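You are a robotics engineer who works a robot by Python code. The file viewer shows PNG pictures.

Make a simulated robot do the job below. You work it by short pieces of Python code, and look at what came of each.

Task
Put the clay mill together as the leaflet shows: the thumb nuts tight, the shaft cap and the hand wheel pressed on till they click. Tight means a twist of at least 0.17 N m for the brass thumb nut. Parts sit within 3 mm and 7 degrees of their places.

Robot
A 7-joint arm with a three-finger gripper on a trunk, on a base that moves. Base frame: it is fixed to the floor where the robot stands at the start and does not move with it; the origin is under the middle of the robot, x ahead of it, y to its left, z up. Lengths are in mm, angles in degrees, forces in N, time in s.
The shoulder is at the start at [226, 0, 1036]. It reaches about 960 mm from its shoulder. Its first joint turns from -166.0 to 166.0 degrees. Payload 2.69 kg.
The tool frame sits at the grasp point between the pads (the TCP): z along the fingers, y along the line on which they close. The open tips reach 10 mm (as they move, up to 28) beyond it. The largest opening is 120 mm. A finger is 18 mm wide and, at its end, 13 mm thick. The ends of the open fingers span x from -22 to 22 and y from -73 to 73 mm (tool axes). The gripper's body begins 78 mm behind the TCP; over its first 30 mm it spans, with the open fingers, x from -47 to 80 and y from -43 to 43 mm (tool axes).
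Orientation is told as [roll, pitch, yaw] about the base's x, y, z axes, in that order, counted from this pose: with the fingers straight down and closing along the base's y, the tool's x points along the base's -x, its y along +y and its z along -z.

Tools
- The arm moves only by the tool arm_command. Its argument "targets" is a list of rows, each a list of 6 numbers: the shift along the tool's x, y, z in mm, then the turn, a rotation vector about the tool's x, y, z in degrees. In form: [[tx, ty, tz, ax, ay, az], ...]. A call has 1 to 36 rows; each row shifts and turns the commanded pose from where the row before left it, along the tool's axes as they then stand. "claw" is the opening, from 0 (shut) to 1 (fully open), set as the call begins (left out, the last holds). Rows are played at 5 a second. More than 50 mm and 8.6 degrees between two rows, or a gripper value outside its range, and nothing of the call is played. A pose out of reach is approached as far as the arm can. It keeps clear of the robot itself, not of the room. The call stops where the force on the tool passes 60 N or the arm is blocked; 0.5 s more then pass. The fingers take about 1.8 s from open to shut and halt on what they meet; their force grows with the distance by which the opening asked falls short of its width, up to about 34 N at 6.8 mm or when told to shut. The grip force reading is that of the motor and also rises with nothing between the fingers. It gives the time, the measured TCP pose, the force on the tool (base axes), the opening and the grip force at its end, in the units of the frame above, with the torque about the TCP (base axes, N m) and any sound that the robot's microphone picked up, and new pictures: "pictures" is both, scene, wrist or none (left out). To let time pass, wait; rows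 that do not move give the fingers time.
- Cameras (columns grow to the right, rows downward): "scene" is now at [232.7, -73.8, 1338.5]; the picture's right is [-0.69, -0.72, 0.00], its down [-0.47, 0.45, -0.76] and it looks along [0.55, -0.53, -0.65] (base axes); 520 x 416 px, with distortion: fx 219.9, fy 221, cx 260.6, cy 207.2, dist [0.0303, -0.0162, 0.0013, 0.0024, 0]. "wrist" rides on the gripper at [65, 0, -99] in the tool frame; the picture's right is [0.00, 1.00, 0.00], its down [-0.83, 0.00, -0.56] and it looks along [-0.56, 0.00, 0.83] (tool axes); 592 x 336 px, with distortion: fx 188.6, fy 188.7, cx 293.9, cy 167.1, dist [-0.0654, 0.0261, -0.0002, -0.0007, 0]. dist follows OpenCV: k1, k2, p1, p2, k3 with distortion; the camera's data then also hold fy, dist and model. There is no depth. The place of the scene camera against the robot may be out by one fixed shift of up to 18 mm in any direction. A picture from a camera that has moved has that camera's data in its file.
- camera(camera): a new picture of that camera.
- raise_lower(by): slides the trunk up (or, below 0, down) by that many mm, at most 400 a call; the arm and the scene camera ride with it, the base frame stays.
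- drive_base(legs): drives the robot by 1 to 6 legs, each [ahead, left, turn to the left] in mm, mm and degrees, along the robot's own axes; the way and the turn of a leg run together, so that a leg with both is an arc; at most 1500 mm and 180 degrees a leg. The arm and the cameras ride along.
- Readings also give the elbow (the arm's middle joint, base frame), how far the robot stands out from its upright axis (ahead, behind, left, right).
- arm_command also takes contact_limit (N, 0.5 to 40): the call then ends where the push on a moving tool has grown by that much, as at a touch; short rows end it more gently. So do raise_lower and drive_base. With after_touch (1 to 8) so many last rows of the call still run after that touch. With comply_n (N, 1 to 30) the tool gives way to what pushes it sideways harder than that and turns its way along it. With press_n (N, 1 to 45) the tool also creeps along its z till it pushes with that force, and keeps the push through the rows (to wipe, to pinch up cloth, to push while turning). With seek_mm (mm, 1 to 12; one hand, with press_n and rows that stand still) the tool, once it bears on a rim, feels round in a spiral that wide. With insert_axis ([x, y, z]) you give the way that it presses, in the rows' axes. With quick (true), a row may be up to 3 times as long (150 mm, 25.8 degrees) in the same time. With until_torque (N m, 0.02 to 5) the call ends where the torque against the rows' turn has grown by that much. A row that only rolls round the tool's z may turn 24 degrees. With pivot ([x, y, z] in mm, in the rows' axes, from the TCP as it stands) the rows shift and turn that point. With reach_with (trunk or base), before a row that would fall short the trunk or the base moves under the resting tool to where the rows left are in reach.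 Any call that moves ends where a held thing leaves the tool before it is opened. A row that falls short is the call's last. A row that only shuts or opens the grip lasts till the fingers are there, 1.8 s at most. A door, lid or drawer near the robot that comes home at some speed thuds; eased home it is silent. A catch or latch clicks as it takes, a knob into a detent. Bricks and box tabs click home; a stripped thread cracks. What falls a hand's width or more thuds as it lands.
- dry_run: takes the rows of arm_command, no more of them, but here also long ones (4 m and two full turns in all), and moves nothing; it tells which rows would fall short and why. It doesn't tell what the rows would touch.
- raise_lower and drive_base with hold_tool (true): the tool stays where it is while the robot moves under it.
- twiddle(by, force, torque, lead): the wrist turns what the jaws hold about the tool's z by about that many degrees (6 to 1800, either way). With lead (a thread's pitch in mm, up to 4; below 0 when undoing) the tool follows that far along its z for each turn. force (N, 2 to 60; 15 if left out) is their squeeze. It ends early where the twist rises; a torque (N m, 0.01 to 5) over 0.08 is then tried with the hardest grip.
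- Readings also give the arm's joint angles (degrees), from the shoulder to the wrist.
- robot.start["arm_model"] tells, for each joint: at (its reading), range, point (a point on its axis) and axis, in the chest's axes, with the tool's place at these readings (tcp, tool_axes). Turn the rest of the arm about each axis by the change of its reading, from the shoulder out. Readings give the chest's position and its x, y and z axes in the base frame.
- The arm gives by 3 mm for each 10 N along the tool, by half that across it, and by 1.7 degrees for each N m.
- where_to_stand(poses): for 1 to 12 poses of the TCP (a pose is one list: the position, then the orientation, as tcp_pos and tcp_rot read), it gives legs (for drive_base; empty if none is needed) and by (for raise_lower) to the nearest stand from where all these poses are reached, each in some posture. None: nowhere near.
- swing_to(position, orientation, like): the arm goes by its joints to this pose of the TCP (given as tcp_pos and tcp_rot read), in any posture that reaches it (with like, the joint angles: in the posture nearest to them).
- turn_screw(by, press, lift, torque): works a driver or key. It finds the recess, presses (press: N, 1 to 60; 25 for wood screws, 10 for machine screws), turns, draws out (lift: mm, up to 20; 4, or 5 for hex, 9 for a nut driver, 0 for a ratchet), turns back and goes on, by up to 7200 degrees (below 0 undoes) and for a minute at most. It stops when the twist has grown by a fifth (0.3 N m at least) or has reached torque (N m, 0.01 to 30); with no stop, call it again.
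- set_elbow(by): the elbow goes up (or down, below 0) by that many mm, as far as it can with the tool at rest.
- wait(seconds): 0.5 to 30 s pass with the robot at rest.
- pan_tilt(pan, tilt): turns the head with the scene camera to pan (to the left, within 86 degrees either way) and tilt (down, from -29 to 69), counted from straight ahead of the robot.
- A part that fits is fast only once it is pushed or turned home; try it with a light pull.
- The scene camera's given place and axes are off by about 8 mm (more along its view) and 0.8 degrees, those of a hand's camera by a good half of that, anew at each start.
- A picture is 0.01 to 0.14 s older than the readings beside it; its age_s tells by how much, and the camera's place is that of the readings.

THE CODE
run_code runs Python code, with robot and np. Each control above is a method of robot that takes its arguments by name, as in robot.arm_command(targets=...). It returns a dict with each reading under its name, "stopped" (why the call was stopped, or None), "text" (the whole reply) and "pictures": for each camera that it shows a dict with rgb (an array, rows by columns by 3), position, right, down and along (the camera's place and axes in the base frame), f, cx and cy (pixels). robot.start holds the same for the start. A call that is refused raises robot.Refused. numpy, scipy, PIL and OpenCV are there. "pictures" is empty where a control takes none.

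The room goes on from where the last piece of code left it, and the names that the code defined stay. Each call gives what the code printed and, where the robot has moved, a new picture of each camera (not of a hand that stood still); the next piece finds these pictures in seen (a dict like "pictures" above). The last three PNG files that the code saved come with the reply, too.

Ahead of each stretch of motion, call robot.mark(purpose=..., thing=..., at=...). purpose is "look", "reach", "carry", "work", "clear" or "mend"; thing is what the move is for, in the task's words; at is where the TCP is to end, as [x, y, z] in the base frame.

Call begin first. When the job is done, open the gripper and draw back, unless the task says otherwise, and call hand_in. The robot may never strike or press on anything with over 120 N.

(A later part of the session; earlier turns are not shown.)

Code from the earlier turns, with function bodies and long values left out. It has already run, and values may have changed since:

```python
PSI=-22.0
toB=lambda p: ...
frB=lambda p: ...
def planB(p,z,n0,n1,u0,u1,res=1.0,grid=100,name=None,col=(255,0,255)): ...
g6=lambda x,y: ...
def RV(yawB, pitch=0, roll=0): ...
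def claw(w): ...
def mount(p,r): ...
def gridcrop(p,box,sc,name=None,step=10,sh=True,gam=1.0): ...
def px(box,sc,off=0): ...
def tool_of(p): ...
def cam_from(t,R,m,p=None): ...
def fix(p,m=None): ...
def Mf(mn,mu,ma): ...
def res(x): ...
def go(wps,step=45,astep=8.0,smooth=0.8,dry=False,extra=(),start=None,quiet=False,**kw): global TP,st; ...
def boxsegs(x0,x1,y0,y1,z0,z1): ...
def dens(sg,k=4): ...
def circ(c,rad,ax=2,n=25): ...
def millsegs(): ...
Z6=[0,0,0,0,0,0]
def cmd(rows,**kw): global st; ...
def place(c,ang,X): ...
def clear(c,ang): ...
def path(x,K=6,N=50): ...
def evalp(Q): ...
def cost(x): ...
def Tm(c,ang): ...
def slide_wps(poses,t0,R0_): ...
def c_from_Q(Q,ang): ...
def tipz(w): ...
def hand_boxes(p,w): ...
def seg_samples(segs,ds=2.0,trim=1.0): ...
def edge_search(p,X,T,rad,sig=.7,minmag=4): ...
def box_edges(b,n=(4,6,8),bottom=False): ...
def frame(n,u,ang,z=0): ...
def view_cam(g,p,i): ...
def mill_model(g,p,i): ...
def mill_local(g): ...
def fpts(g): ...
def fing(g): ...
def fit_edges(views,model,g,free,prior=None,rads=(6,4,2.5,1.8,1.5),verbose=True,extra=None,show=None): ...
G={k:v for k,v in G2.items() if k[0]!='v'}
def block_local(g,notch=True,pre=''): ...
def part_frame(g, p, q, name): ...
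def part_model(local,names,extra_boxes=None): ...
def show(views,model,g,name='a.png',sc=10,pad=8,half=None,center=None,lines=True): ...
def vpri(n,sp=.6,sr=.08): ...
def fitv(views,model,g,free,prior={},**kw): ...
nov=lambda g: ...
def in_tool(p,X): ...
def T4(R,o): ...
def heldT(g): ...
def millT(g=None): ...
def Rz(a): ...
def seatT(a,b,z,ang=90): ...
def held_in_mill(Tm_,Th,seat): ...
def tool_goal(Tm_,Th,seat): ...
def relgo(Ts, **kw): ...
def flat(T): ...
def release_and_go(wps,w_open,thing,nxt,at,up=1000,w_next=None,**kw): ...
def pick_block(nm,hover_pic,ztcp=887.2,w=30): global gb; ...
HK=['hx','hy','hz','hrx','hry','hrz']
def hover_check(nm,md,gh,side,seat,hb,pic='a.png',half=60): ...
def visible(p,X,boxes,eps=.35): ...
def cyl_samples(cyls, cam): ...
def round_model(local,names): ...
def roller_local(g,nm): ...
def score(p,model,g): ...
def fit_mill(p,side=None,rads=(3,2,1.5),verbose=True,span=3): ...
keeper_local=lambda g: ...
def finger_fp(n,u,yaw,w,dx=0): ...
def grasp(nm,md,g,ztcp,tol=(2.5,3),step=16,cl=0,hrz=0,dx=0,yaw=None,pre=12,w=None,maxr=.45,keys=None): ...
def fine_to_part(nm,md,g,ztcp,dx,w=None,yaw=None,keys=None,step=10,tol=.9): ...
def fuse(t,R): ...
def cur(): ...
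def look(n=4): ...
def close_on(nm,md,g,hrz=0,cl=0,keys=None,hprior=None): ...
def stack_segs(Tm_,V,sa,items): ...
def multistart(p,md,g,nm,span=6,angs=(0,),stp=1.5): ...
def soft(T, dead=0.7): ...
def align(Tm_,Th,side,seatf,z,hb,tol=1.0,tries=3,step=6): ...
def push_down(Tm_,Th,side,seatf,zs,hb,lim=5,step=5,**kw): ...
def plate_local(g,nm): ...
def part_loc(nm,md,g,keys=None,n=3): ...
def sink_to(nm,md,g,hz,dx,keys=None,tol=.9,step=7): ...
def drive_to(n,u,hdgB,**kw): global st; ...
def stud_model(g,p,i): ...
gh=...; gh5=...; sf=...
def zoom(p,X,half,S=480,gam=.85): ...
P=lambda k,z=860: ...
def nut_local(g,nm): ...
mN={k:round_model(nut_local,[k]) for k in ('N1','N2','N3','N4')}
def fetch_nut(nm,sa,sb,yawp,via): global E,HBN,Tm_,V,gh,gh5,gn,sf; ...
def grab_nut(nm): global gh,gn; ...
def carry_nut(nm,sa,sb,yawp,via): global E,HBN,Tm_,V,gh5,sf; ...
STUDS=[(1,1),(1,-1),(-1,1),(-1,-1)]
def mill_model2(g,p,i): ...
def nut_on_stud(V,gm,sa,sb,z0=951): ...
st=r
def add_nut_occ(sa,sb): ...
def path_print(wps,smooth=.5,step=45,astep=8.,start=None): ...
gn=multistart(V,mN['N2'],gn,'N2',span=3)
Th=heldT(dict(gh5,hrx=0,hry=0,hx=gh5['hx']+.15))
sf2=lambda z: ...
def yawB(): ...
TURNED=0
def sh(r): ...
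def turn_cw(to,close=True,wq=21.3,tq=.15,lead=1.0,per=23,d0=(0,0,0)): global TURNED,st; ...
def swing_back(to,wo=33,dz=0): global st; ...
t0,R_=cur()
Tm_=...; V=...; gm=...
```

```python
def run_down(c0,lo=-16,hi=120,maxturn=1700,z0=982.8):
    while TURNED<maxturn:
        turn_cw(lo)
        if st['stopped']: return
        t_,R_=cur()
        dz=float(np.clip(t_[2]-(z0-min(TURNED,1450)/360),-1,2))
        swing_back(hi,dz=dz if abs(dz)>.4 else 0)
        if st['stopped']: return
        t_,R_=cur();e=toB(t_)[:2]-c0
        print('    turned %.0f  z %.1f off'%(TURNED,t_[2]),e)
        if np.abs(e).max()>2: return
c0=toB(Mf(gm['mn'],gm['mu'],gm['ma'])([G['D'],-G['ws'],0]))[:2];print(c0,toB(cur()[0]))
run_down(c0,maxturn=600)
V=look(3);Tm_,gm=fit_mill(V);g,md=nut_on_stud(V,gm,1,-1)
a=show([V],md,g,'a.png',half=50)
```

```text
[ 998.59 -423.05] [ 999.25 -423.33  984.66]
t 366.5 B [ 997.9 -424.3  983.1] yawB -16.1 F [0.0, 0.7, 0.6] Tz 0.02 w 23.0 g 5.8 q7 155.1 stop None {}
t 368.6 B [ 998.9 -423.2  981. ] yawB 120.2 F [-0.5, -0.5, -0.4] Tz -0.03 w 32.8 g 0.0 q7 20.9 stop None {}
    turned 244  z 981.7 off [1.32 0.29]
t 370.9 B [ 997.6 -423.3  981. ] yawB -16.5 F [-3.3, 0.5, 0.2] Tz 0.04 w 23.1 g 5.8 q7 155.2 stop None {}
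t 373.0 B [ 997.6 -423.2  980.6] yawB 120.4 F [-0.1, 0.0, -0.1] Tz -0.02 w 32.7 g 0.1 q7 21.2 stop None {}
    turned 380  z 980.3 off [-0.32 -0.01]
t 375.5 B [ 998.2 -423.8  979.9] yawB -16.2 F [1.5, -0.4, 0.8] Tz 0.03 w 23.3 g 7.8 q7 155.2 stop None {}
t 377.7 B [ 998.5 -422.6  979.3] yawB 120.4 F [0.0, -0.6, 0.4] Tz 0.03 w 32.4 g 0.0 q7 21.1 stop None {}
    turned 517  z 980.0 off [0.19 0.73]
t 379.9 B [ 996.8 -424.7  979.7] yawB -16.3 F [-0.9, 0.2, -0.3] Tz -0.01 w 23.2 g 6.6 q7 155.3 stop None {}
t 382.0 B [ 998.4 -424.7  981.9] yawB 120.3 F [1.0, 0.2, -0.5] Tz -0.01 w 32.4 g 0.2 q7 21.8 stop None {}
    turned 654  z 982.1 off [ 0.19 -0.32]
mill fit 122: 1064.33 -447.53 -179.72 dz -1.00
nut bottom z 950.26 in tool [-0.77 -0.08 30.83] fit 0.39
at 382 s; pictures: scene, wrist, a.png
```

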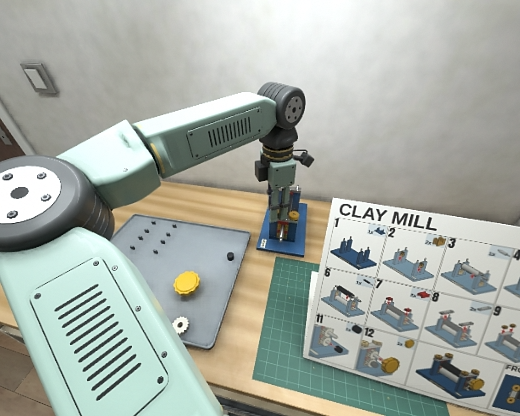

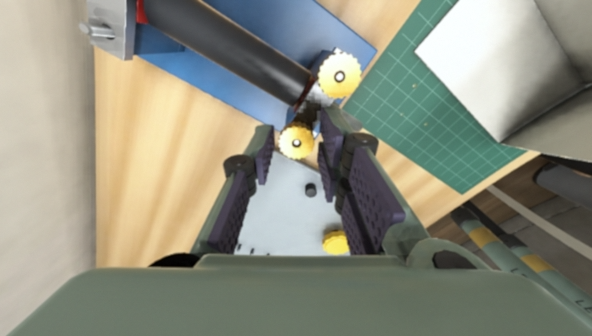

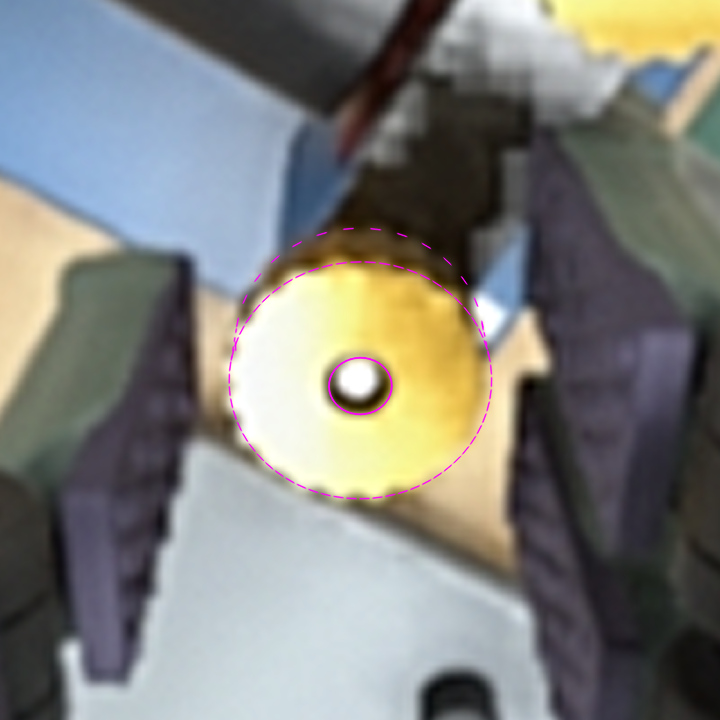

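```python
turn_cw.__defaults__=(True,19.3,.15,1.0,23,(0,0,0))
run_down(c0,maxturn=1750)
print(TURNED)
V=look(3);Tm_,gm=fit_mill(V);g,md=nut_on_stud(V,gm,1,-1)
a=show([V],md,g,'a.png',half=50)
```

```text
t 384.3 B [ 998.  -423.6  981. ] yawB -16.4 F [-2.4, 1.6, 2.7] Tz 0.03 w 23.8 g 16.0 q7 154.7 stop None {}
t 386.8 B [ 998.4 -424.   980.8] yawB 120.2 F [0.5, -0.4, -0.5] Tz -0.02 w 32.2 g 0.1 q7 21.0 stop None {}
    turned 790  z 981.8 off [ 0.52 -0.43]
t 389.1 B [ 997.2 -423.5  981.1] yawB -16.4 F [-2.8, 3.0, 0.2] Tz -0.03 w 23.5 g 15.9 q7 155.2 stop None {}
t 391.8 B [ 998.5 -425.   980.1] yawB 120.3 F [-0.8, -0.3, 0.0] Tz -0.01 w 32.0 g 0.0 q7 21.4 stop None {}
    turned 927  z 980.7 off [ 0.19 -0.74]
t 393.9 B [ 997.1 -423.4  980. ] yawB -16.1 F [1.4, 0.5, 2.0] Tz 0.02 w 23.7 g 16.2 q7 155.1 stop None {}
t 396.8 B [ 997.2 -423.6  978.2] yawB 120.2 F [0.1, 0.2, 2.3] Tz 0.0 w 32.4 g 0.0 q7 21.1 stop None {}
    turned 1063  z 978.6 off [-0.29 -0.06]
t 399.5 B [ 997.1 -423.5  976.3] yawB -16.0 F [-3.2, 0.7, 2.1] Tz 0.02 w 22.7 g 15.6 q7 155.1 stop None {}
t 401.7 B [ 997.4 -423.1  976.5] yawB 120.0 F [-0.6, 0.1, 0.2] Tz 0.01 w 33.2 g 0.1 q7 21.3 stop None {}
    turned 1200  z 977.5 off [0.16 0.43]
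t 404.0 B [ 997.3 -423.6  976.3] yawB -16.1 F [-1.9, 0.9, 2.3] Tz 0.04 w 23.1 g 16.0 q7 155.0 stop None {}
t 406.3 B [ 998.  -424.3  976.9] yawB 120.3 F [0.0, 0.1, 0.3] Tz -0.03 w 33.1 g 0.3 q7 21.8 stop None {}
    turned 1336  z 976.9 off [ 0.22 -0.08]
t 408.9 B [ 998.  -423.9  976.7] yawB -13.8 F [-0.9, 0.6, 0.0] Tz -0.12 w 23.3 g 15.9 q7 152.4 stop stopped in row 7: the torque grew by the amount asked; the commanded pose is now the measured one {}
1469.6999999999998
mill fit 87: 1064.06 -447.15 -179.52 dz -0.51
nut bottom z 947.79 in tool [-0.4  -0.09 28.93] fit 0.42
at 409 s; pictures: scene, wrist, a.png
```

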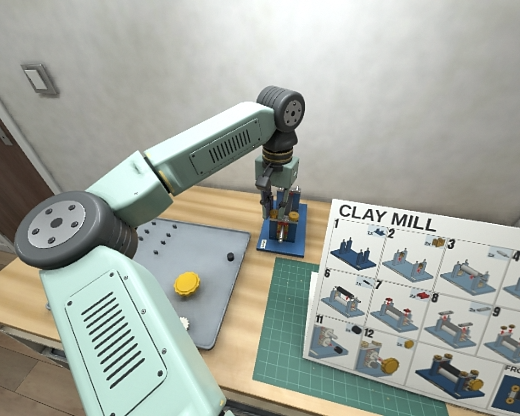

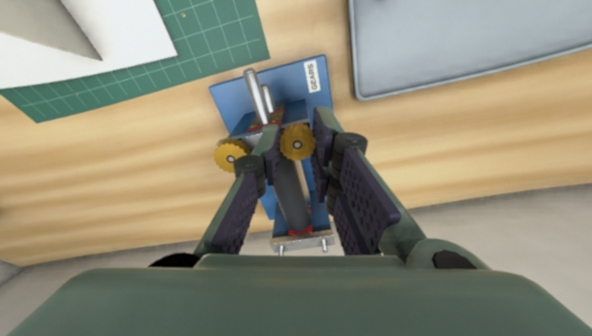

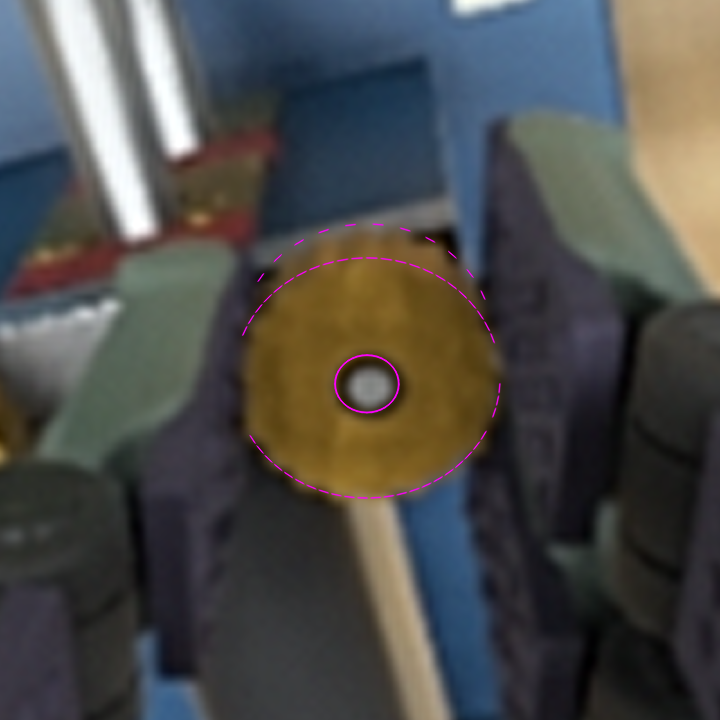

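```python
swing_back(55,dz=-3)
def tighten(wq=17.5,per=2.0,n=30,tq=.25):
    global st
    y0=yawB()
    st=robot.arm_command(targets=[Z6]+[[0,0,0,0,0,per]]*n,claw=claw(wq),until_torque=tq);sh(st);print('turned',y0-yawB(),st['wrist_torque'],st['text'].split('\n')[-3:])
tighten()
```

```text
t 411.4 B [ 997.  -425.4  982.5] yawB 55.2 F [0.4, -0.7, -0.1] Tz 0.04 w 33.1 g 0.1 q7 85.2 stop None {}
t 418.7 B [ 997.6 -423.5  981.9] yawB 18.1 F [0.9, 1.9, -0.1] Tz -0.06 w 23.0 g 20.3 q7 121.1 stop stopped in row 21: the torque grew by the amount asked; the commanded pose is now the measured one {}
turned 37.099999999999994 [-0.03, -0.02, -0.06] ['chest axes: [[0.928, -0.3727, 0.0], [0.3727, 0.928, -0.0001], [0.0, 0.0001, 1.0]]', 'head pan, tilt: [12.0, 40.0]', 'stopped in row 21: the torque grew by the amount asked; the commanded pose is now the measured one']
at 419 s; pictures: scene, wrist
```

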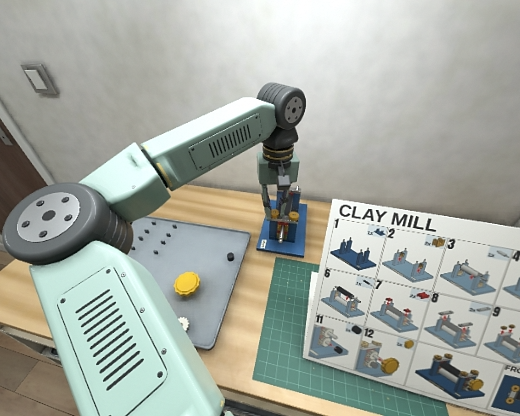

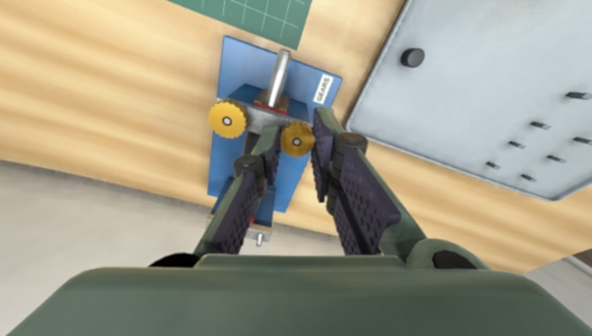

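```python
st=robot.arm_command(targets=[[0,0,0,0,0,1.5]]*2+[Z6]*2);sh(st)
print([robot.camera(camera='wrist').get('wrist_torque') for _ in range(3)])
```

```text
t 420.2 B [ 997.6 -423.4  981.9] yawB 15.8 F [-1.0, 1.0, -1.2] Tz 0.15 w 23.0 g 20.5 q7 123.4 stop None {}
[None, None, None]
at 420 s; pictures: scene, wrist
```

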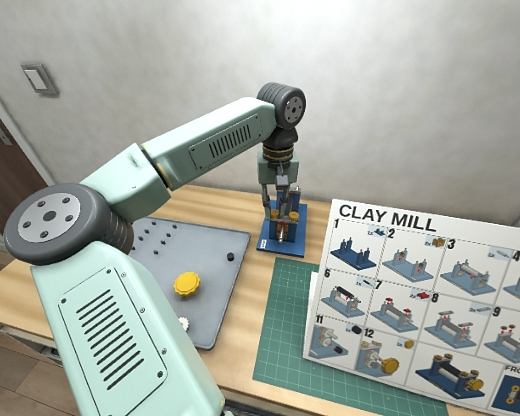

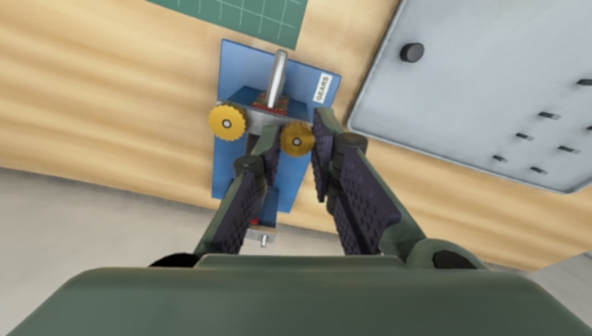

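```python
st=robot.arm_command(targets=[[0,0,0,0,0,2.0]]*2+[Z6]);sh(st)
```

```text
t 420.9 B [ 997.7 -423.4  982. ] yawB 12.1 F [-1.1, 0.3, -2.4] Tz 0.3 w 23.7 g 20.9 q7 127.0 stop None {}
at 421 s; pictures: scene, wrist
```

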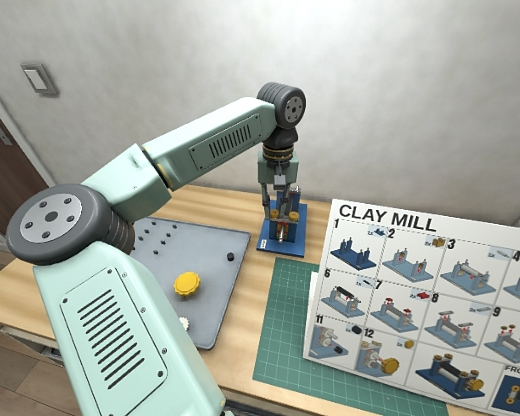

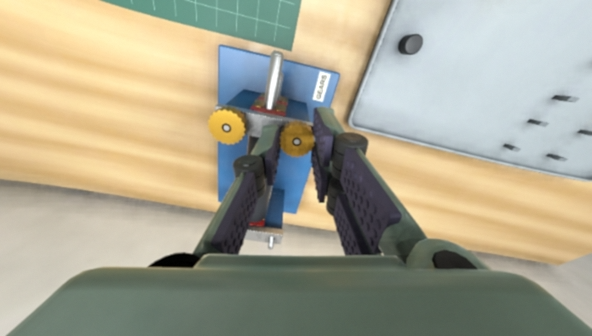

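```python
add_nut_occ(1,-1)
pN=frB([gn['N3n'],gn['N3u'],917.])
t0,R_=cur()
wps=[(frB([915,-240,1015.]),RV(60)),(pN+[0,0,40],RV(85)),(pN,RV(85))]
assert go([(np.array([t0[0],t0[1],1022.]),R_)]+wps,dry=True,smooth=.45)
release_and_go(wps,34,"thumb nut","thumb nut",[float(x) for x in pN-[0,0,31]],up=1010)
V=look(4);gn=multistart(V,mN['N3'],gn,'N3',span=3)
print(gn['N3n'],gn['N3u'],gn['_r'],in_tool(V,frB([gn['N3n'],gn['N3u'],gn['ztray']])))
a=show([V],mN['N3'],gn,'a.png',half=45)
V21=V
```

```text
13 rows every row is in reach
t 425.6 B [843.05 -55.42 916.8 ] rot [-0.1, 0.0, 62.2] F [0.0, -0.1, 0.7] T [0.03, 0.01, 0.01] w 33.7 g 0.0 stop None
   q [-98.9, 98.5, 82.0, 87.6, 81.7, 98.1, 106.1] elbowB [ 500.36 -149.55 1094.  ] chestz 1037.0 {"joints allow a turn about the tool's z of": [60.0, -240.0]}
   camTCP B [843.1 -55.  917.6] err [1.93 1.04 0.6 ] rot err [-0.06 -0.15 -0.87]
N3 score 105 841.04 -56.40 9.74
841.0363089992362 -56.39720385958335 0.16592092386645144 [ 1.62  2.09 63.6 ]
at 426 s; pictures: scene, wrist, a.png
```

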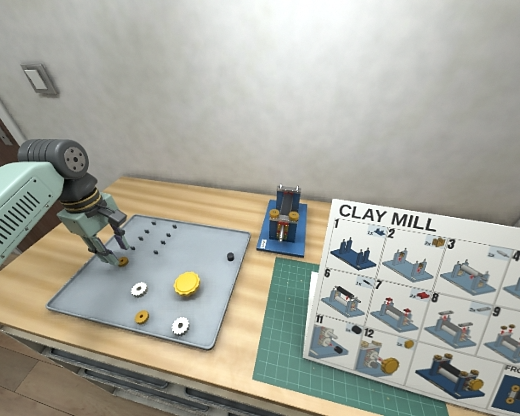

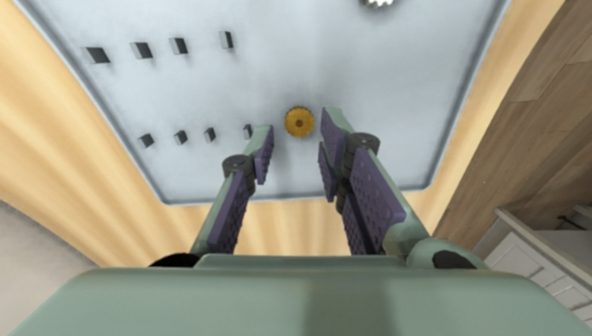

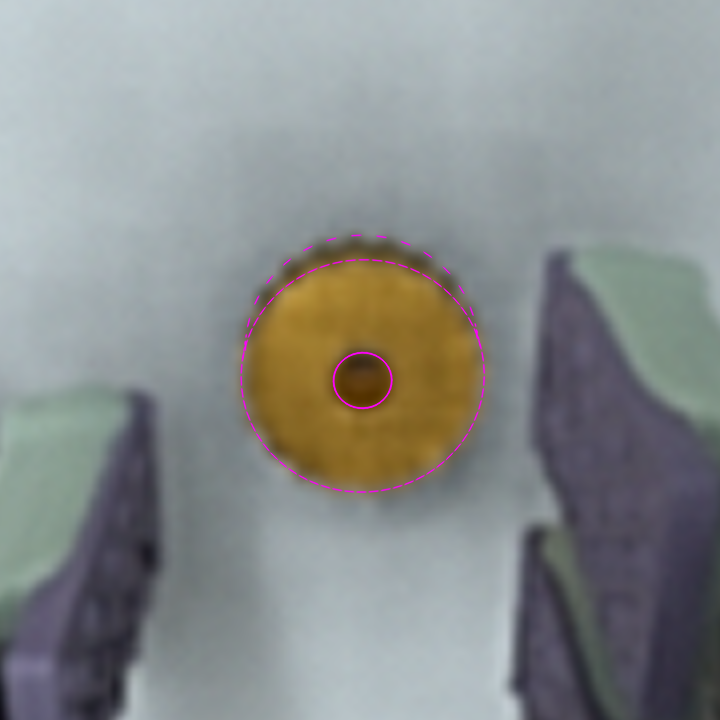

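```python
grab_nut('N3');print({k:round(gh[k],2) for k in HK})
assert abs(gh['hx'])<2 and abs(gh['hz']-32)<1.5
carry_nut('N3',-1,1,90,[(frB([1010,-290,1030.]),RV(88))])
```

```text
part in tool [ 1.6   2.09 63.6 ] fit 0.21
t 427.4 B [842.55 -56.06 885.1 ] rot [-0.1, -0.1, 62.2] F [0.9, -0.4, -1.1] T [0.0, 0.02, 0.02] w 33.7 g 0.0 stop None
   q [-99.5, 96.3, 84.2, 89.4, 83.9, 95.6, 105.5] elbowB [ 495.12 -149.94 1079.2 ] chestz 1036.9 {"joints allow a turn about the tool's z of": [60.0, -280.0]}
part in tool [ 1.04  1.05 31.63] fit 0.28
part in tool [ 1.05  1.07 31.63]
t 428.6 B [842.51 -55.96 885.  ] rot [-0.1, -0.1, 62.2] F [0.8, 0.3, -0.6] T [0.01, 0.05, 0.02] w 23.0 g 33.6 stop None
   q [-99.5, 96.3, 84.2, 89.4, 83.9, 95.6, 105.5] elbowB [ 495.12 -149.94 1079.2 ] chestz 1036.9 {'mean force': [-0.12, 0.05, -0.03], "joints allow a turn about the tool's z of": [60.0, -280.0]}
n 90 med|r| 0.31 hx=0.62(0.21) hy=0.02(0.15) hz=31.87(0.36) hrx=-0.00(0.48) hry=-0.14(0.46) hrz=0.00(0.01)
{'hx': 0.62, 'hy': 0.02, 'hz': 31.87, 'hrx': -0.0, 'hry': -0.14, 'hrz': 0.0}
13 rows every row is in reach
t 431.6 B [1130.8  -472.93 1002.8 ] rot [-0.5, -0.2, 68.5] F [-0.2, 0.3, 0.6] T [0.0, -0.04, 0.0] w 23.0 g 34.1 stop None
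   q [-38.3, 109.9, 86.8, 66.2, 73.2, 100.4, 59.7] elbowB [ 805.33 -328.32 1160.4 ] chestz 1037.0 {"joints allow a turn about the tool's z of": [110.0, -230.0]}
   camTCP B [1131.4  -472.11 1003.29] err [ 0.31 -0.54  0.81] rot err [-0.11 -0.43  0.06]
mill fit 142: 1065.96 -447.87 -179.49 dz -1.32
n 90 med|r| 0.14 hx=0.61(0.18) hy=-0.09(0.13) hz=31.97(0.28) hrx=-0.02(0.48) hry=-0.38(0.46) hrz=0.00(0.01)
held part vs seat: xyz [ 0.58 -0.26  9.41] rot [ 0.43 -0.46 -0.11]
at 432 s; pictures: scene, wrist, b.png, a.png
```

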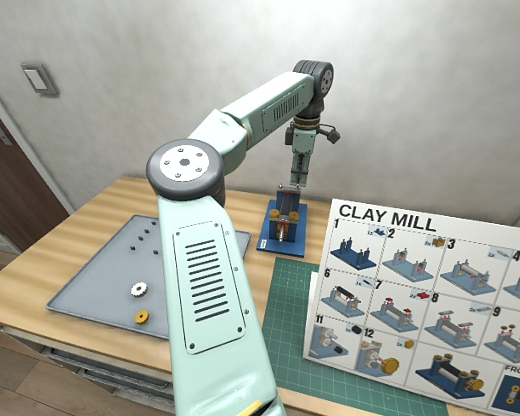

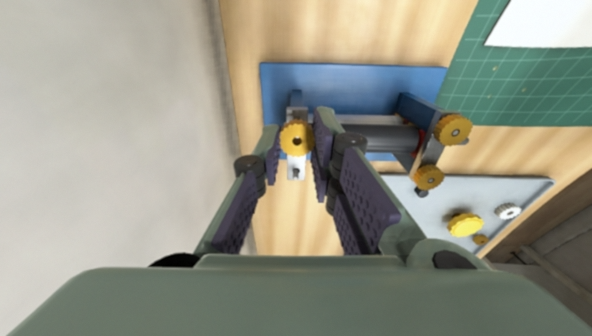

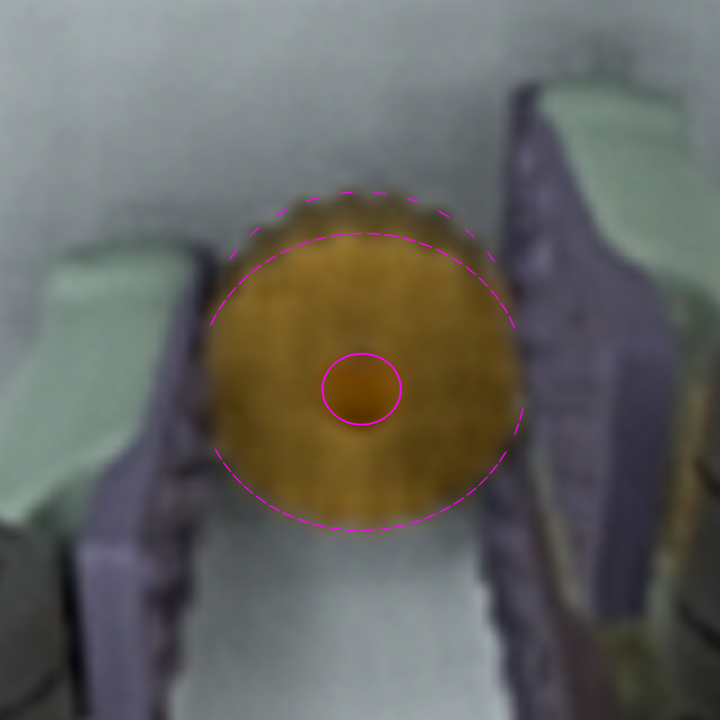

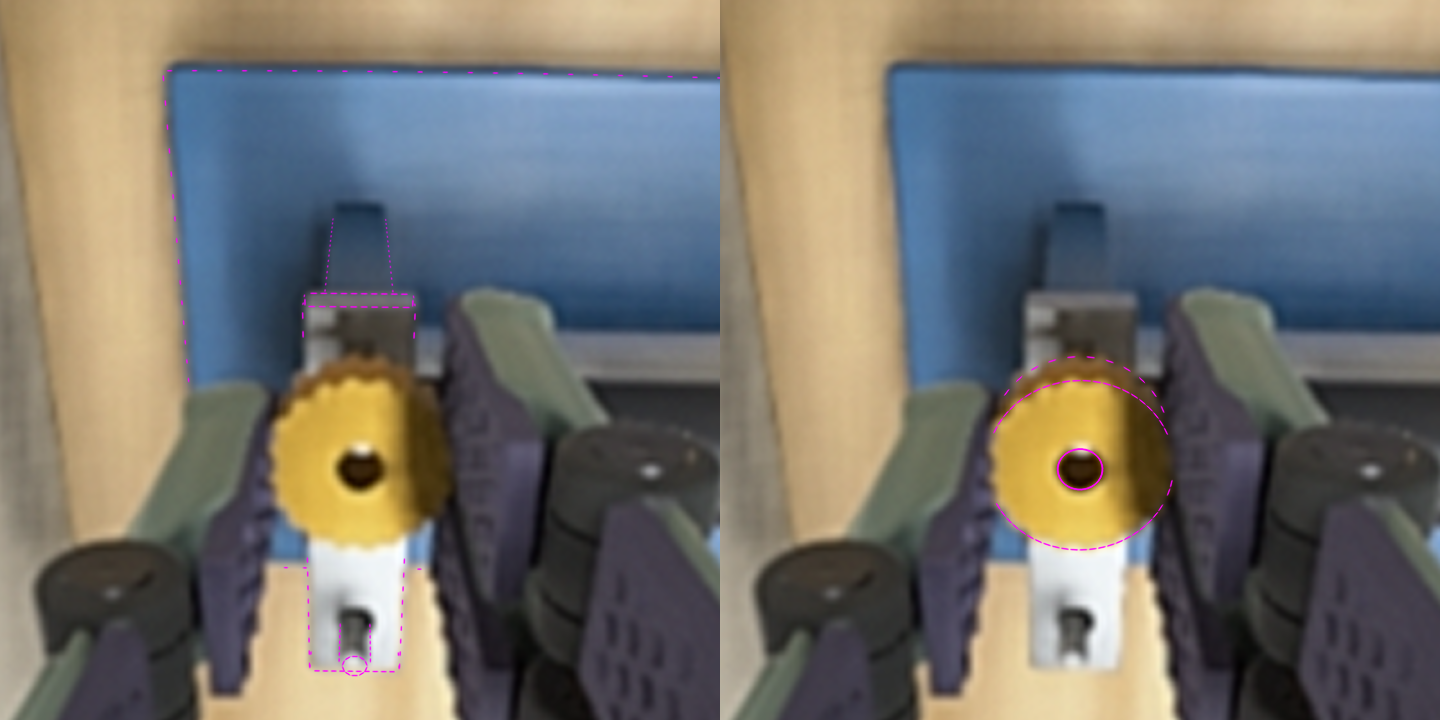

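```python
Th=heldT(dict(gh5,hrx=0,hry=0,hx=gh5['hx']+.15))
sf2=lambda z: sf(z)@T4(np.eye(3),[-.4,0,0])
Tm_,gm,V,E=align(Tm_,Th,-1,sf2,2.5,HBN)
a=show([V],mill_model2,gm,'a.png',half=50,center=(297,145))
```

```text
mill fit 157: 1065.55 -447.66 -179.43 dz -1.20
held part vs seat: xyz [0.18 0.76 3.23] rot [ 0.02 -0.31 -0.13]
at 432 s; pictures: scene, wrist, a.png
```

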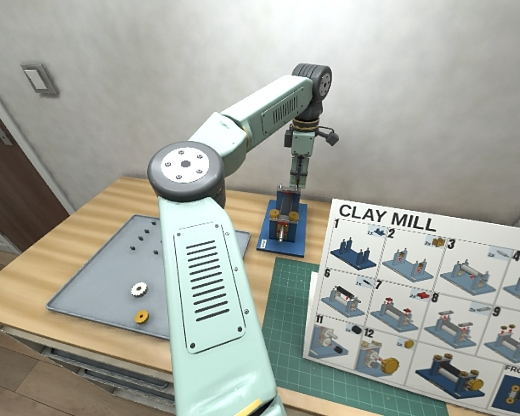

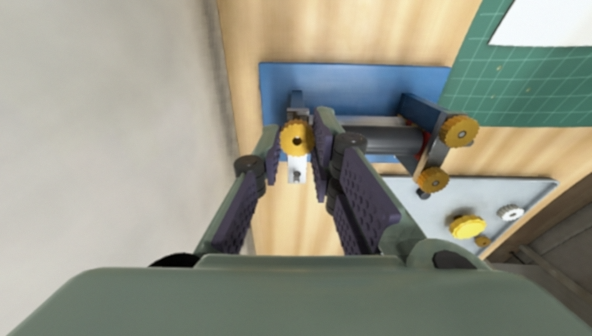

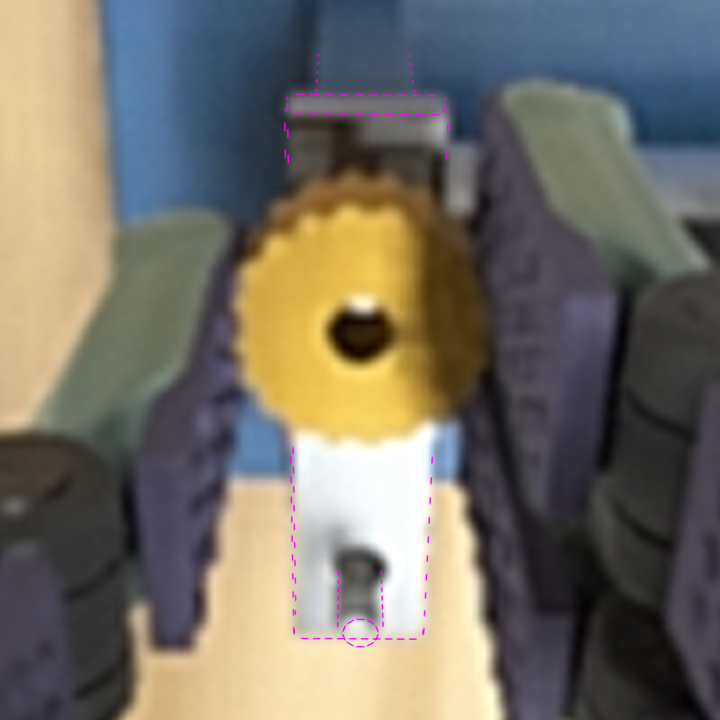

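```python
Tm_,gm,V,E=push_down(Tm_,Th,-1,sf2,[1,-12],HBN,lim=3,step=1.5)
a=show([V],mill_model2,gm,'a.png',half=45,center=(297,140))
```

```text
t 433.9 B [1130.89 -470.74  992.2 ] rot [0.2, -0.4, 69.0] F [0.3, 0.3, -0.2] T [0.0, 0.03, -0.03] w 23.0 g 34.0 stop stopped in row 5: the force on the tool changed by as much as was asked; the commanded pose now lies on the row's line, as far along as the tool got
   q [-38.1, 109.0, 87.6, 66.1, 73.6, 100.0, 59.4] elbowB [ 807.63 -325.46 1157.5 ] chestz 1036.9 {"joints allow a turn about the tool's z of": [110.0, -230.0], 'stopped in row 5': "the force on the tool changed by as much as was asked; the commanded pose now lies on the row's line, as far along as the tool got"}
   camTCP B [1132.28 -470.65  992.34] err [ 0.52  0.09 10.57] rot err [0.19 0.09 0.39]
mill fit 146: 1065.24 -448.03 -179.37 dz -1.04
held part vs seat: xyz [-0.48  1.   -1.27] rot [-0.1   0.17  0.34]
at 434 s; pictures: scene, wrist, a.png
```

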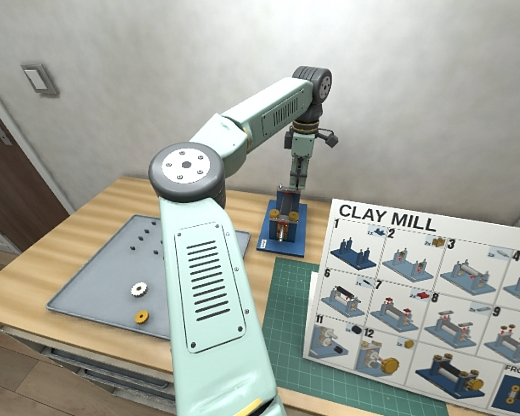

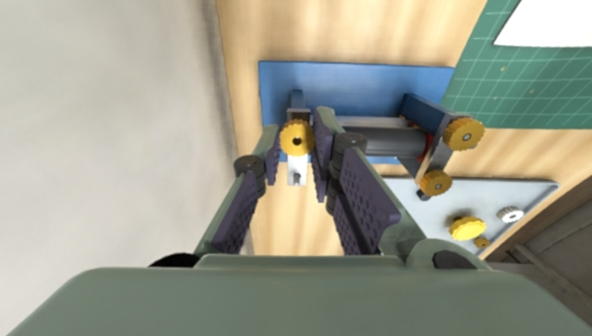

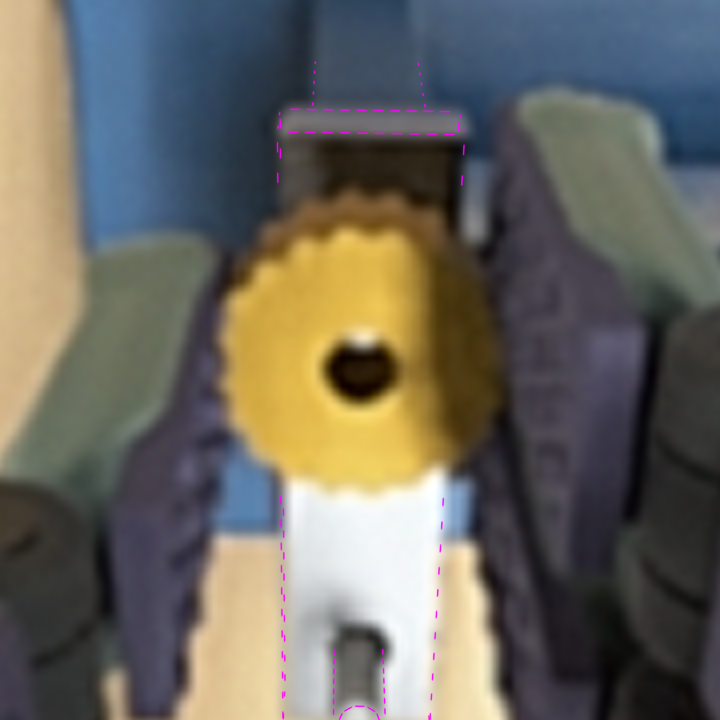

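```python
sf3=lambda z: sf(z)@T4(np.eye(3),[-.5,-.15,0])
Tm_,gm,V,E=push_down(Tm_,Th,-1,sf3,[-.7,-12],HBN,lim=3,step=1.0)
a=show([V],mill_model2,gm,'a.png',half=45,center=(297,140))
```

```text
t 437.2 B [1130.21 -473.06  982.4 ] rot [0.0, -0.2, 68.4] F [0.3, -2.5, -1.9] T [-0.06, 0.0, 0.04] w 23.0 g 33.9 stop stopped in row 13: the force on the tool changed by as much as was asked; the commanded pose now lies on the row's line, as far along as the tool got
   q [-38.7, 108.4, 87.7, 67.4, 73.9, 99.1, 59.3] elbowB [ 809.24 -323.84 1153.1 ] chestz 1036.8 {"joints allow a turn about the tool's z of": [110.0, -240.0], 'stopped in row 13': "the force on the tool changed by as much as was asked; the commanded pose now lies on the row's line, as far along as the tool got"}
   camTCP B [1130.77 -471.8   982.49] err [-0.55 -1.05  0.88] rot err [ 0.08 -0.08 -0.21]
mill fit 160: 1064.47 -448.24 -179.68 dz -1.27
held part vs seat: xyz [  0.05   0.54 -11.35] rot [-0.09  0.42  0.1 ]
at 437 s; pictures: scene, wrist, a.png
```

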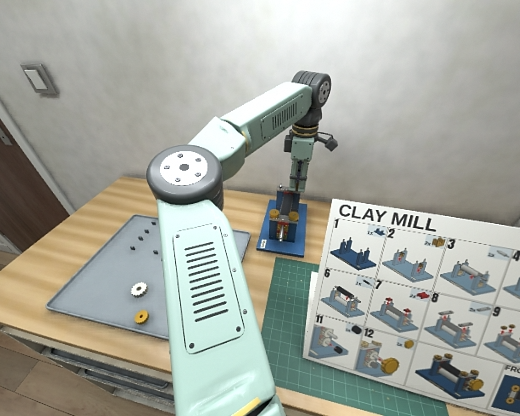

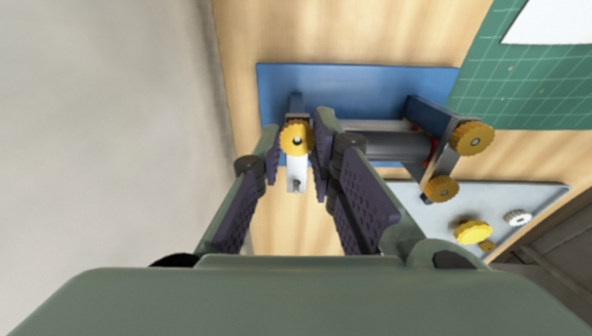

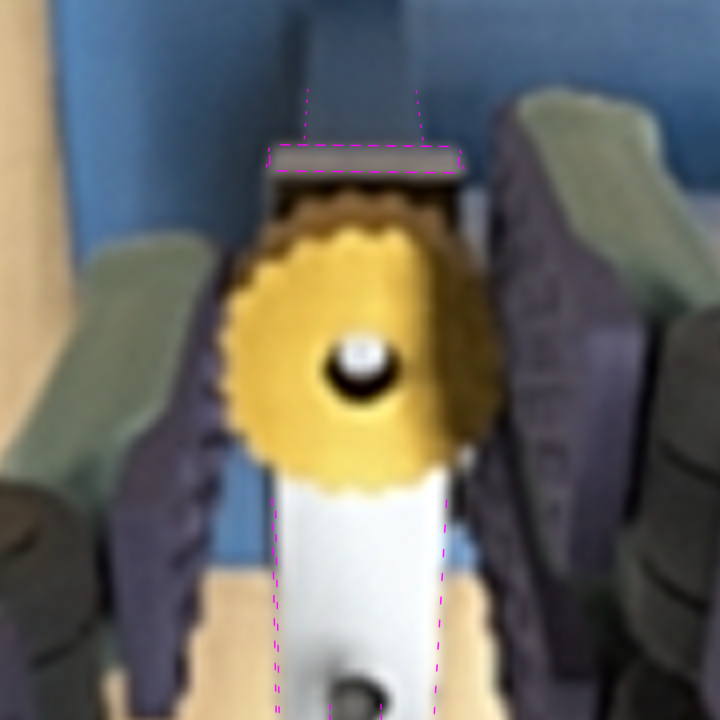

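```python
STUDS.remove((-1,1))
def run_down(c0,lo=-16,hi=120,maxturn=1700,z0=983.2):
    while TURNED<maxturn:
        turn_cw(lo)
        if st['stopped']: return
        t_,R_=cur()
        dz=t_[2]-(z0-min(TURNED,1450)/360)
        swing_back(hi,dz=float(np.clip(.6*dz,-1.5,1.2)) if abs(dz)>1.1 else 0)
        if st['stopped']: return
        t_,R_=cur();e=toB(t_)[:2]-c0
        print('    turned %.0f  z %.1f off'%(TURNED,t_[2]),e)
        if np.abs(e).max()>2.2: return
TURNED=0
t0,R_=cur();c0=toB(t0)[:2]+np.array([0,-.6])
robot.mark(purpose="work",thing="thumb nut",at=[float(x) for x in t0-[0,0,3.5]])
turn_cw(-10,close=False)
if not st['stopped']:
    swing_back(115)
    V=look(3);Tm_,gm=fit_mill(V);g,md=nut_on_stud(V,gm,-1,1)
    a=show([V],md,g,'a.png',half=50)
print(TURNED,c0,toB(cur()[0]))
```

```text
t 438.6 B [1131.5 -473.1  982.1] yawB -10.0 F [2.4, -6.6, -3.0] Tz 0.01 w 23.0 g 33.7 q7 158.8 stop None {}
t 441.5 B [1132.2 -471.8  983.8] yawB 115.4 F [-0.2, 0.7, 0.5] Tz -0.01 w 33.1 g 0.1 q7 35.0 stop None {}
mill fit 123: 1065.30 -446.59 -179.75 dz 0.16
nut bottom z 950.74 in tool [ 0.22  1.52 33.83] fit 0.32
100.39999999999998 [1130.77 -472.4 ] [1132.77 -470.22  984.4 ]
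at 442 s; pictures: scene, wrist, a.png
```

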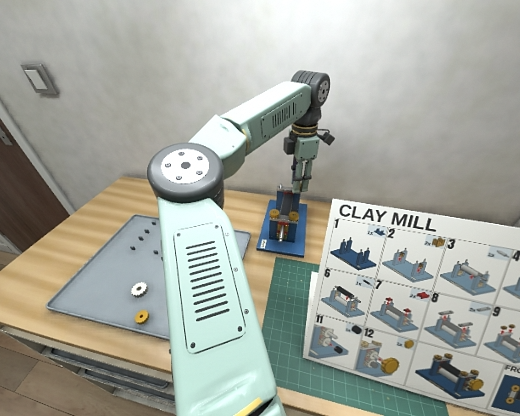

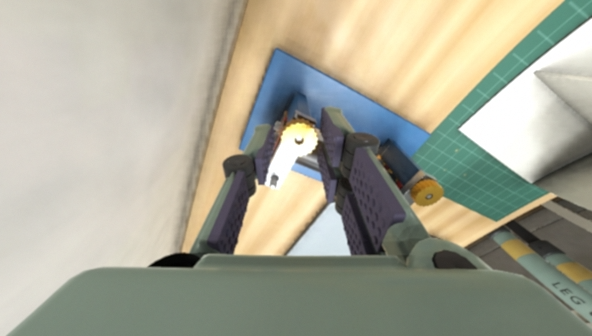

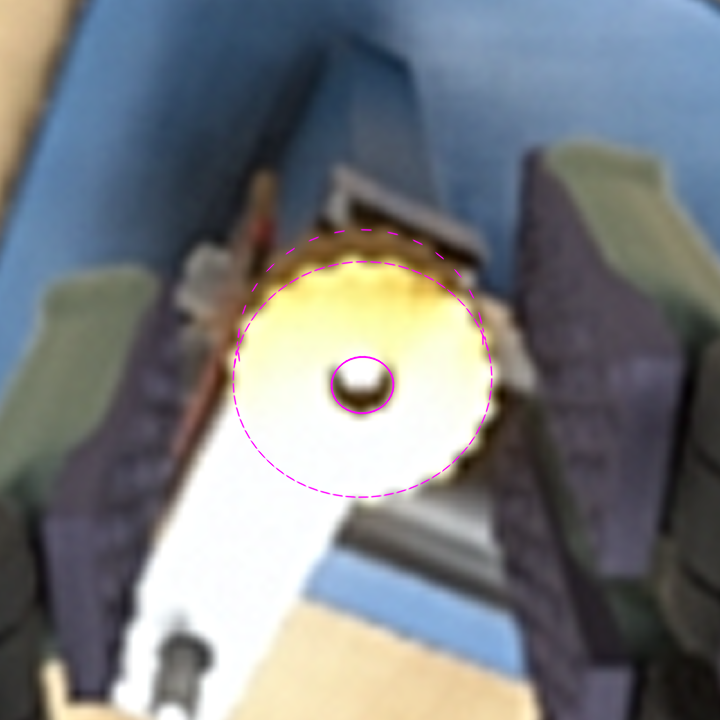

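```python
turn_cw(-10,d0=(.4,.8,.6))
c0=np.array([1131.5,-471.6])
if not st['stopped']:
    swing_back(115);print(toB(cur()[0]))
    run_down(c0,lo=-10,hi=115,maxturn=1750)
print(TURNED)
V=look(3);Tm_,gm=fit_mill(V);g,md=nut_on_stud(V,gm,-1,1)
a=show([V],md,g,'a.png',half=50)
```

```text
t 443.4 B [1130.6 -472.8  983.2] yawB -10.7 F [0.9, -4.8, 1.4] Tz 0.05 w 23.5 g 16.0 q7 159.6 stop None {}
t 445.5 B [1130.9 -472.4  982.1] yawB 115.4 F [-0.3, -0.5, 0.0] Tz -0.01 w 32.9 g 0.0 q7 34.7 stop None {}
[1132.39 -471.47  982.63]
t 447.7 B [1130.6 -472.7  980.5] yawB -10.3 F [-0.9, -3.3, 0.0] Tz -0.01 w 23.6 g 15.5 q7 159.1 stop None {}
t 450.2 B [1130.7 -472.7  982.1] yawB 115.5 F [-0.2, -0.9, 0.2] Tz -0.03 w 32.3 g 0.0 q7 34.6 stop None {}
    turned 352  z 982.9 off [-0.43 -0.07]
t 452.6 B [1130.1 -472.6  981.5] yawB -10.6 F [-0.9, -5.0, 2.5] Tz 0.02 w 23.7 g 17.1 q7 159.3 stop None {}
t 455.1 B [1130.  -471.3  981.2] yawB 115.5 F [-0.2, -0.2, 0.8] Tz 0.0 w 32.7 g 0.1 q7 34.4 stop None {}
    turned 478  z 981.6 off [-0.22  0.74]
t 457.4 B [1130.8 -471.9  981.4] yawB -10.5 F [2.1, -5.5, 2.2] Tz 0.05 w 23.3 g 16.6 q7 159.3 stop None {}
t 460.0 B [1129.5 -471.3  981.6] yawB 115.6 F [0.9, 0.2, 0.3] Tz -0.04 w 32.9 g 0.1 q7 34.1 stop None {}
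    turned 604  z 981.6 off [-1.12  0.97]
t 462.3 B [1132.1 -474.2  981.4] yawB -10.7 F [3.7, -5.9, 0.2] Tz 0.02 w 23.1 g 16.0 q7 159.2 stop None {}
t 464.9 B [1131.3 -472.4  980.6] yawB 115.7 F [0.4, 0.7, -0.1] Tz -0.01 w 32.4 g 0.1 q7 34.0 stop None {}
    turned 731  z 980.6 off [0.39 0.45]
t 467.7 B [1131.8 -473.2  979.6] yawB -10.6 F [3.4, -6.5, -0.2] Tz 0.02 w 23.6 g 15.7 q7 159.2 stop None {}
t 470.2 B [1129.5 -470.5  978.6] yawB 115.5 F [0.8, -0.2, 0.4] Tz 0.04 w 32.7 g 0.0 q7 34.1 stop None {}
    turned 857  z 979.4 off [-0.91  1.51]
t 472.5 B [1130.8 -473.8  978.9] yawB -10.6 F [3.8, -5.9, 0.7] Tz -0.02 w 23.6 g 14.6 q7 159.1 stop None {}
t 475.4 B [1130.3 -470.3  978.6] yawB 115.5 F [0.2, -0.1, -0.7] Tz 0.01 w 32.5 g 0.1 q7 34.1 stop None {}
    turned 983  z 979.7 off [-0.93  2.19]
t 477.7 B [1130.2 -473.8  979.4] yawB -10.5 F [2.6, -4.9, 0.1] Tz 0.01 w 23.7 g 17.2 q7 158.9 stop None {}
t 480.4 B [1129.2 -472.2  979.8] yawB 115.5 F [0.0, 0.2, 1.0] Tz 0.01 w 32.3 g 0.1 q7 34.1 stop None {}
    turned 1109  z 980.6 off [-1.62  0.74]
t 482.8 B [1131.2 -472.2  979.4] yawB -10.4 F [-0.6, -4.7, -0.2] Tz -0.01 w 23.3 g 15.8 q7 159.0 stop None {}
t 485.3 B [1129.1 -470.9  978.6] yawB 115.4 F [0.3, 0.4, 0.1] Tz 0.01 w 32.8 g 0.1 q7 34.1 stop None {}
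    turned 1235  z 979.6 off [-0.64  0.76]
t 487.4 B [1130.7 -473.4  979.1] yawB -10.4 F [2.3, -4.6, 0.5] Tz -0.01 w 23.3 g 16.5 q7 158.8 stop None {}
t 489.9 B [1130.2 -471.7  979.1] yawB 115.5 F [0.4, -0.3, 0.8] Tz 0.02 w 33.4 g 0.0 q7 33.9 stop None {}
    turned 1361  z 979.2 off [-0.09  0.89]
t 492.2 B [1131.7 -473.6  977.3] yawB 16.5 F [-3.9, 0.4, 0.0] Tz -0.06 w 23.2 g 15.9 q7 132.0 stop stopped in row 7: the torque grew by the amount asked; the commanded pose is now the measured one {}
1459.7
mill fit 69: 1064.81 -448.21 -179.90 dz -0.59
nut bottom z 947.52 in tool [ 0.65  0.35 29.61] fit 0.45
at 492 s; pictures: scene, wrist, a.png
```

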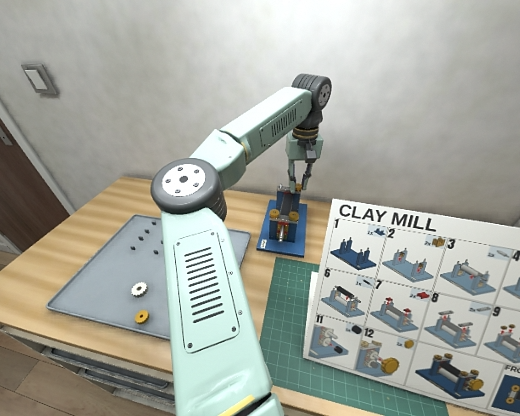

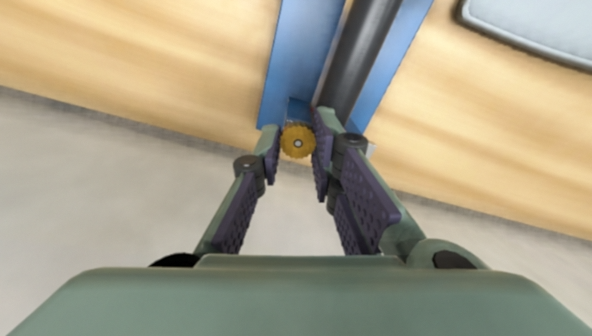

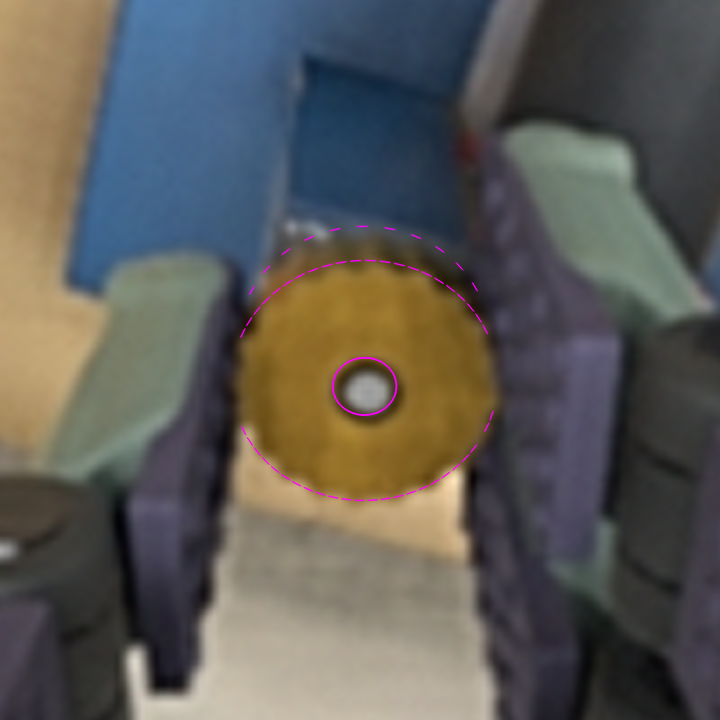

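```python
swing_back(70,dz=-1)
tighten(tq=.28,n=34)
```

```text
t 493.7 B [1131.3 -473.8  979.7] yawB 70.0 F [-0.3, 0.0, -0.1] Tz 0.01 w 32.2 g 0.1 q7 79.0 stop None {}
t 500.0 B [1129.  -473.2  979.4] yawB 32.6 F [-0.3, -0.6, 0.5] Tz -0.13 w 23.1 g 20.5 q7 115.8 stop stopped in row 21: the torque grew by the amount asked; the commanded pose is now the measured one {}
turned 37.400000000000006 [0.06, 0.03, -0.13] ['chest axes: [[0.928, -0.3726, 0.0], [0.3726, 0.928, 0.0], [0.0, 0.0, 1.0]]', 'head pan, tilt: [12.0, 40.0]', 'stopped in row 21: the torque grew by the amount asked; the commanded pose is now the measured one']
at 500 s; pictures: scene, wrist
```

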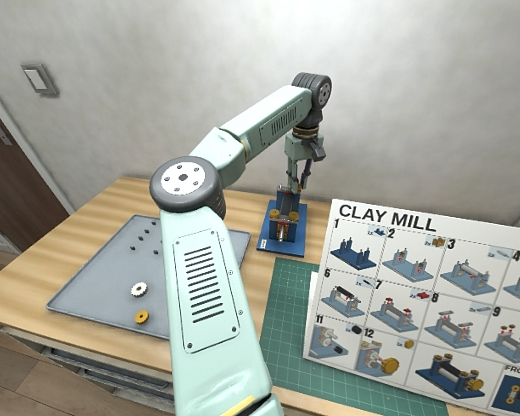

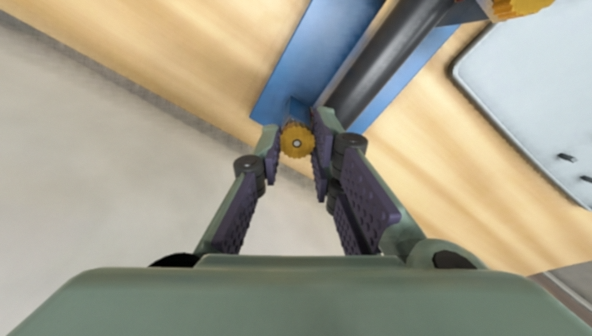

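```python
st=robot.arm_command(targets=[[0,0,0,0,0,2.2]]*3+[Z6]);sh(st)
```

```text
t 500.9 B [1128.9 -473.   979.5] yawB 27.2 F [-4.1, 1.1, 0.0] Tz 0.32 w 23.1 g 20.8 q7 121.6 stop None {}
at 501 s; pictures: scene, wrist
```

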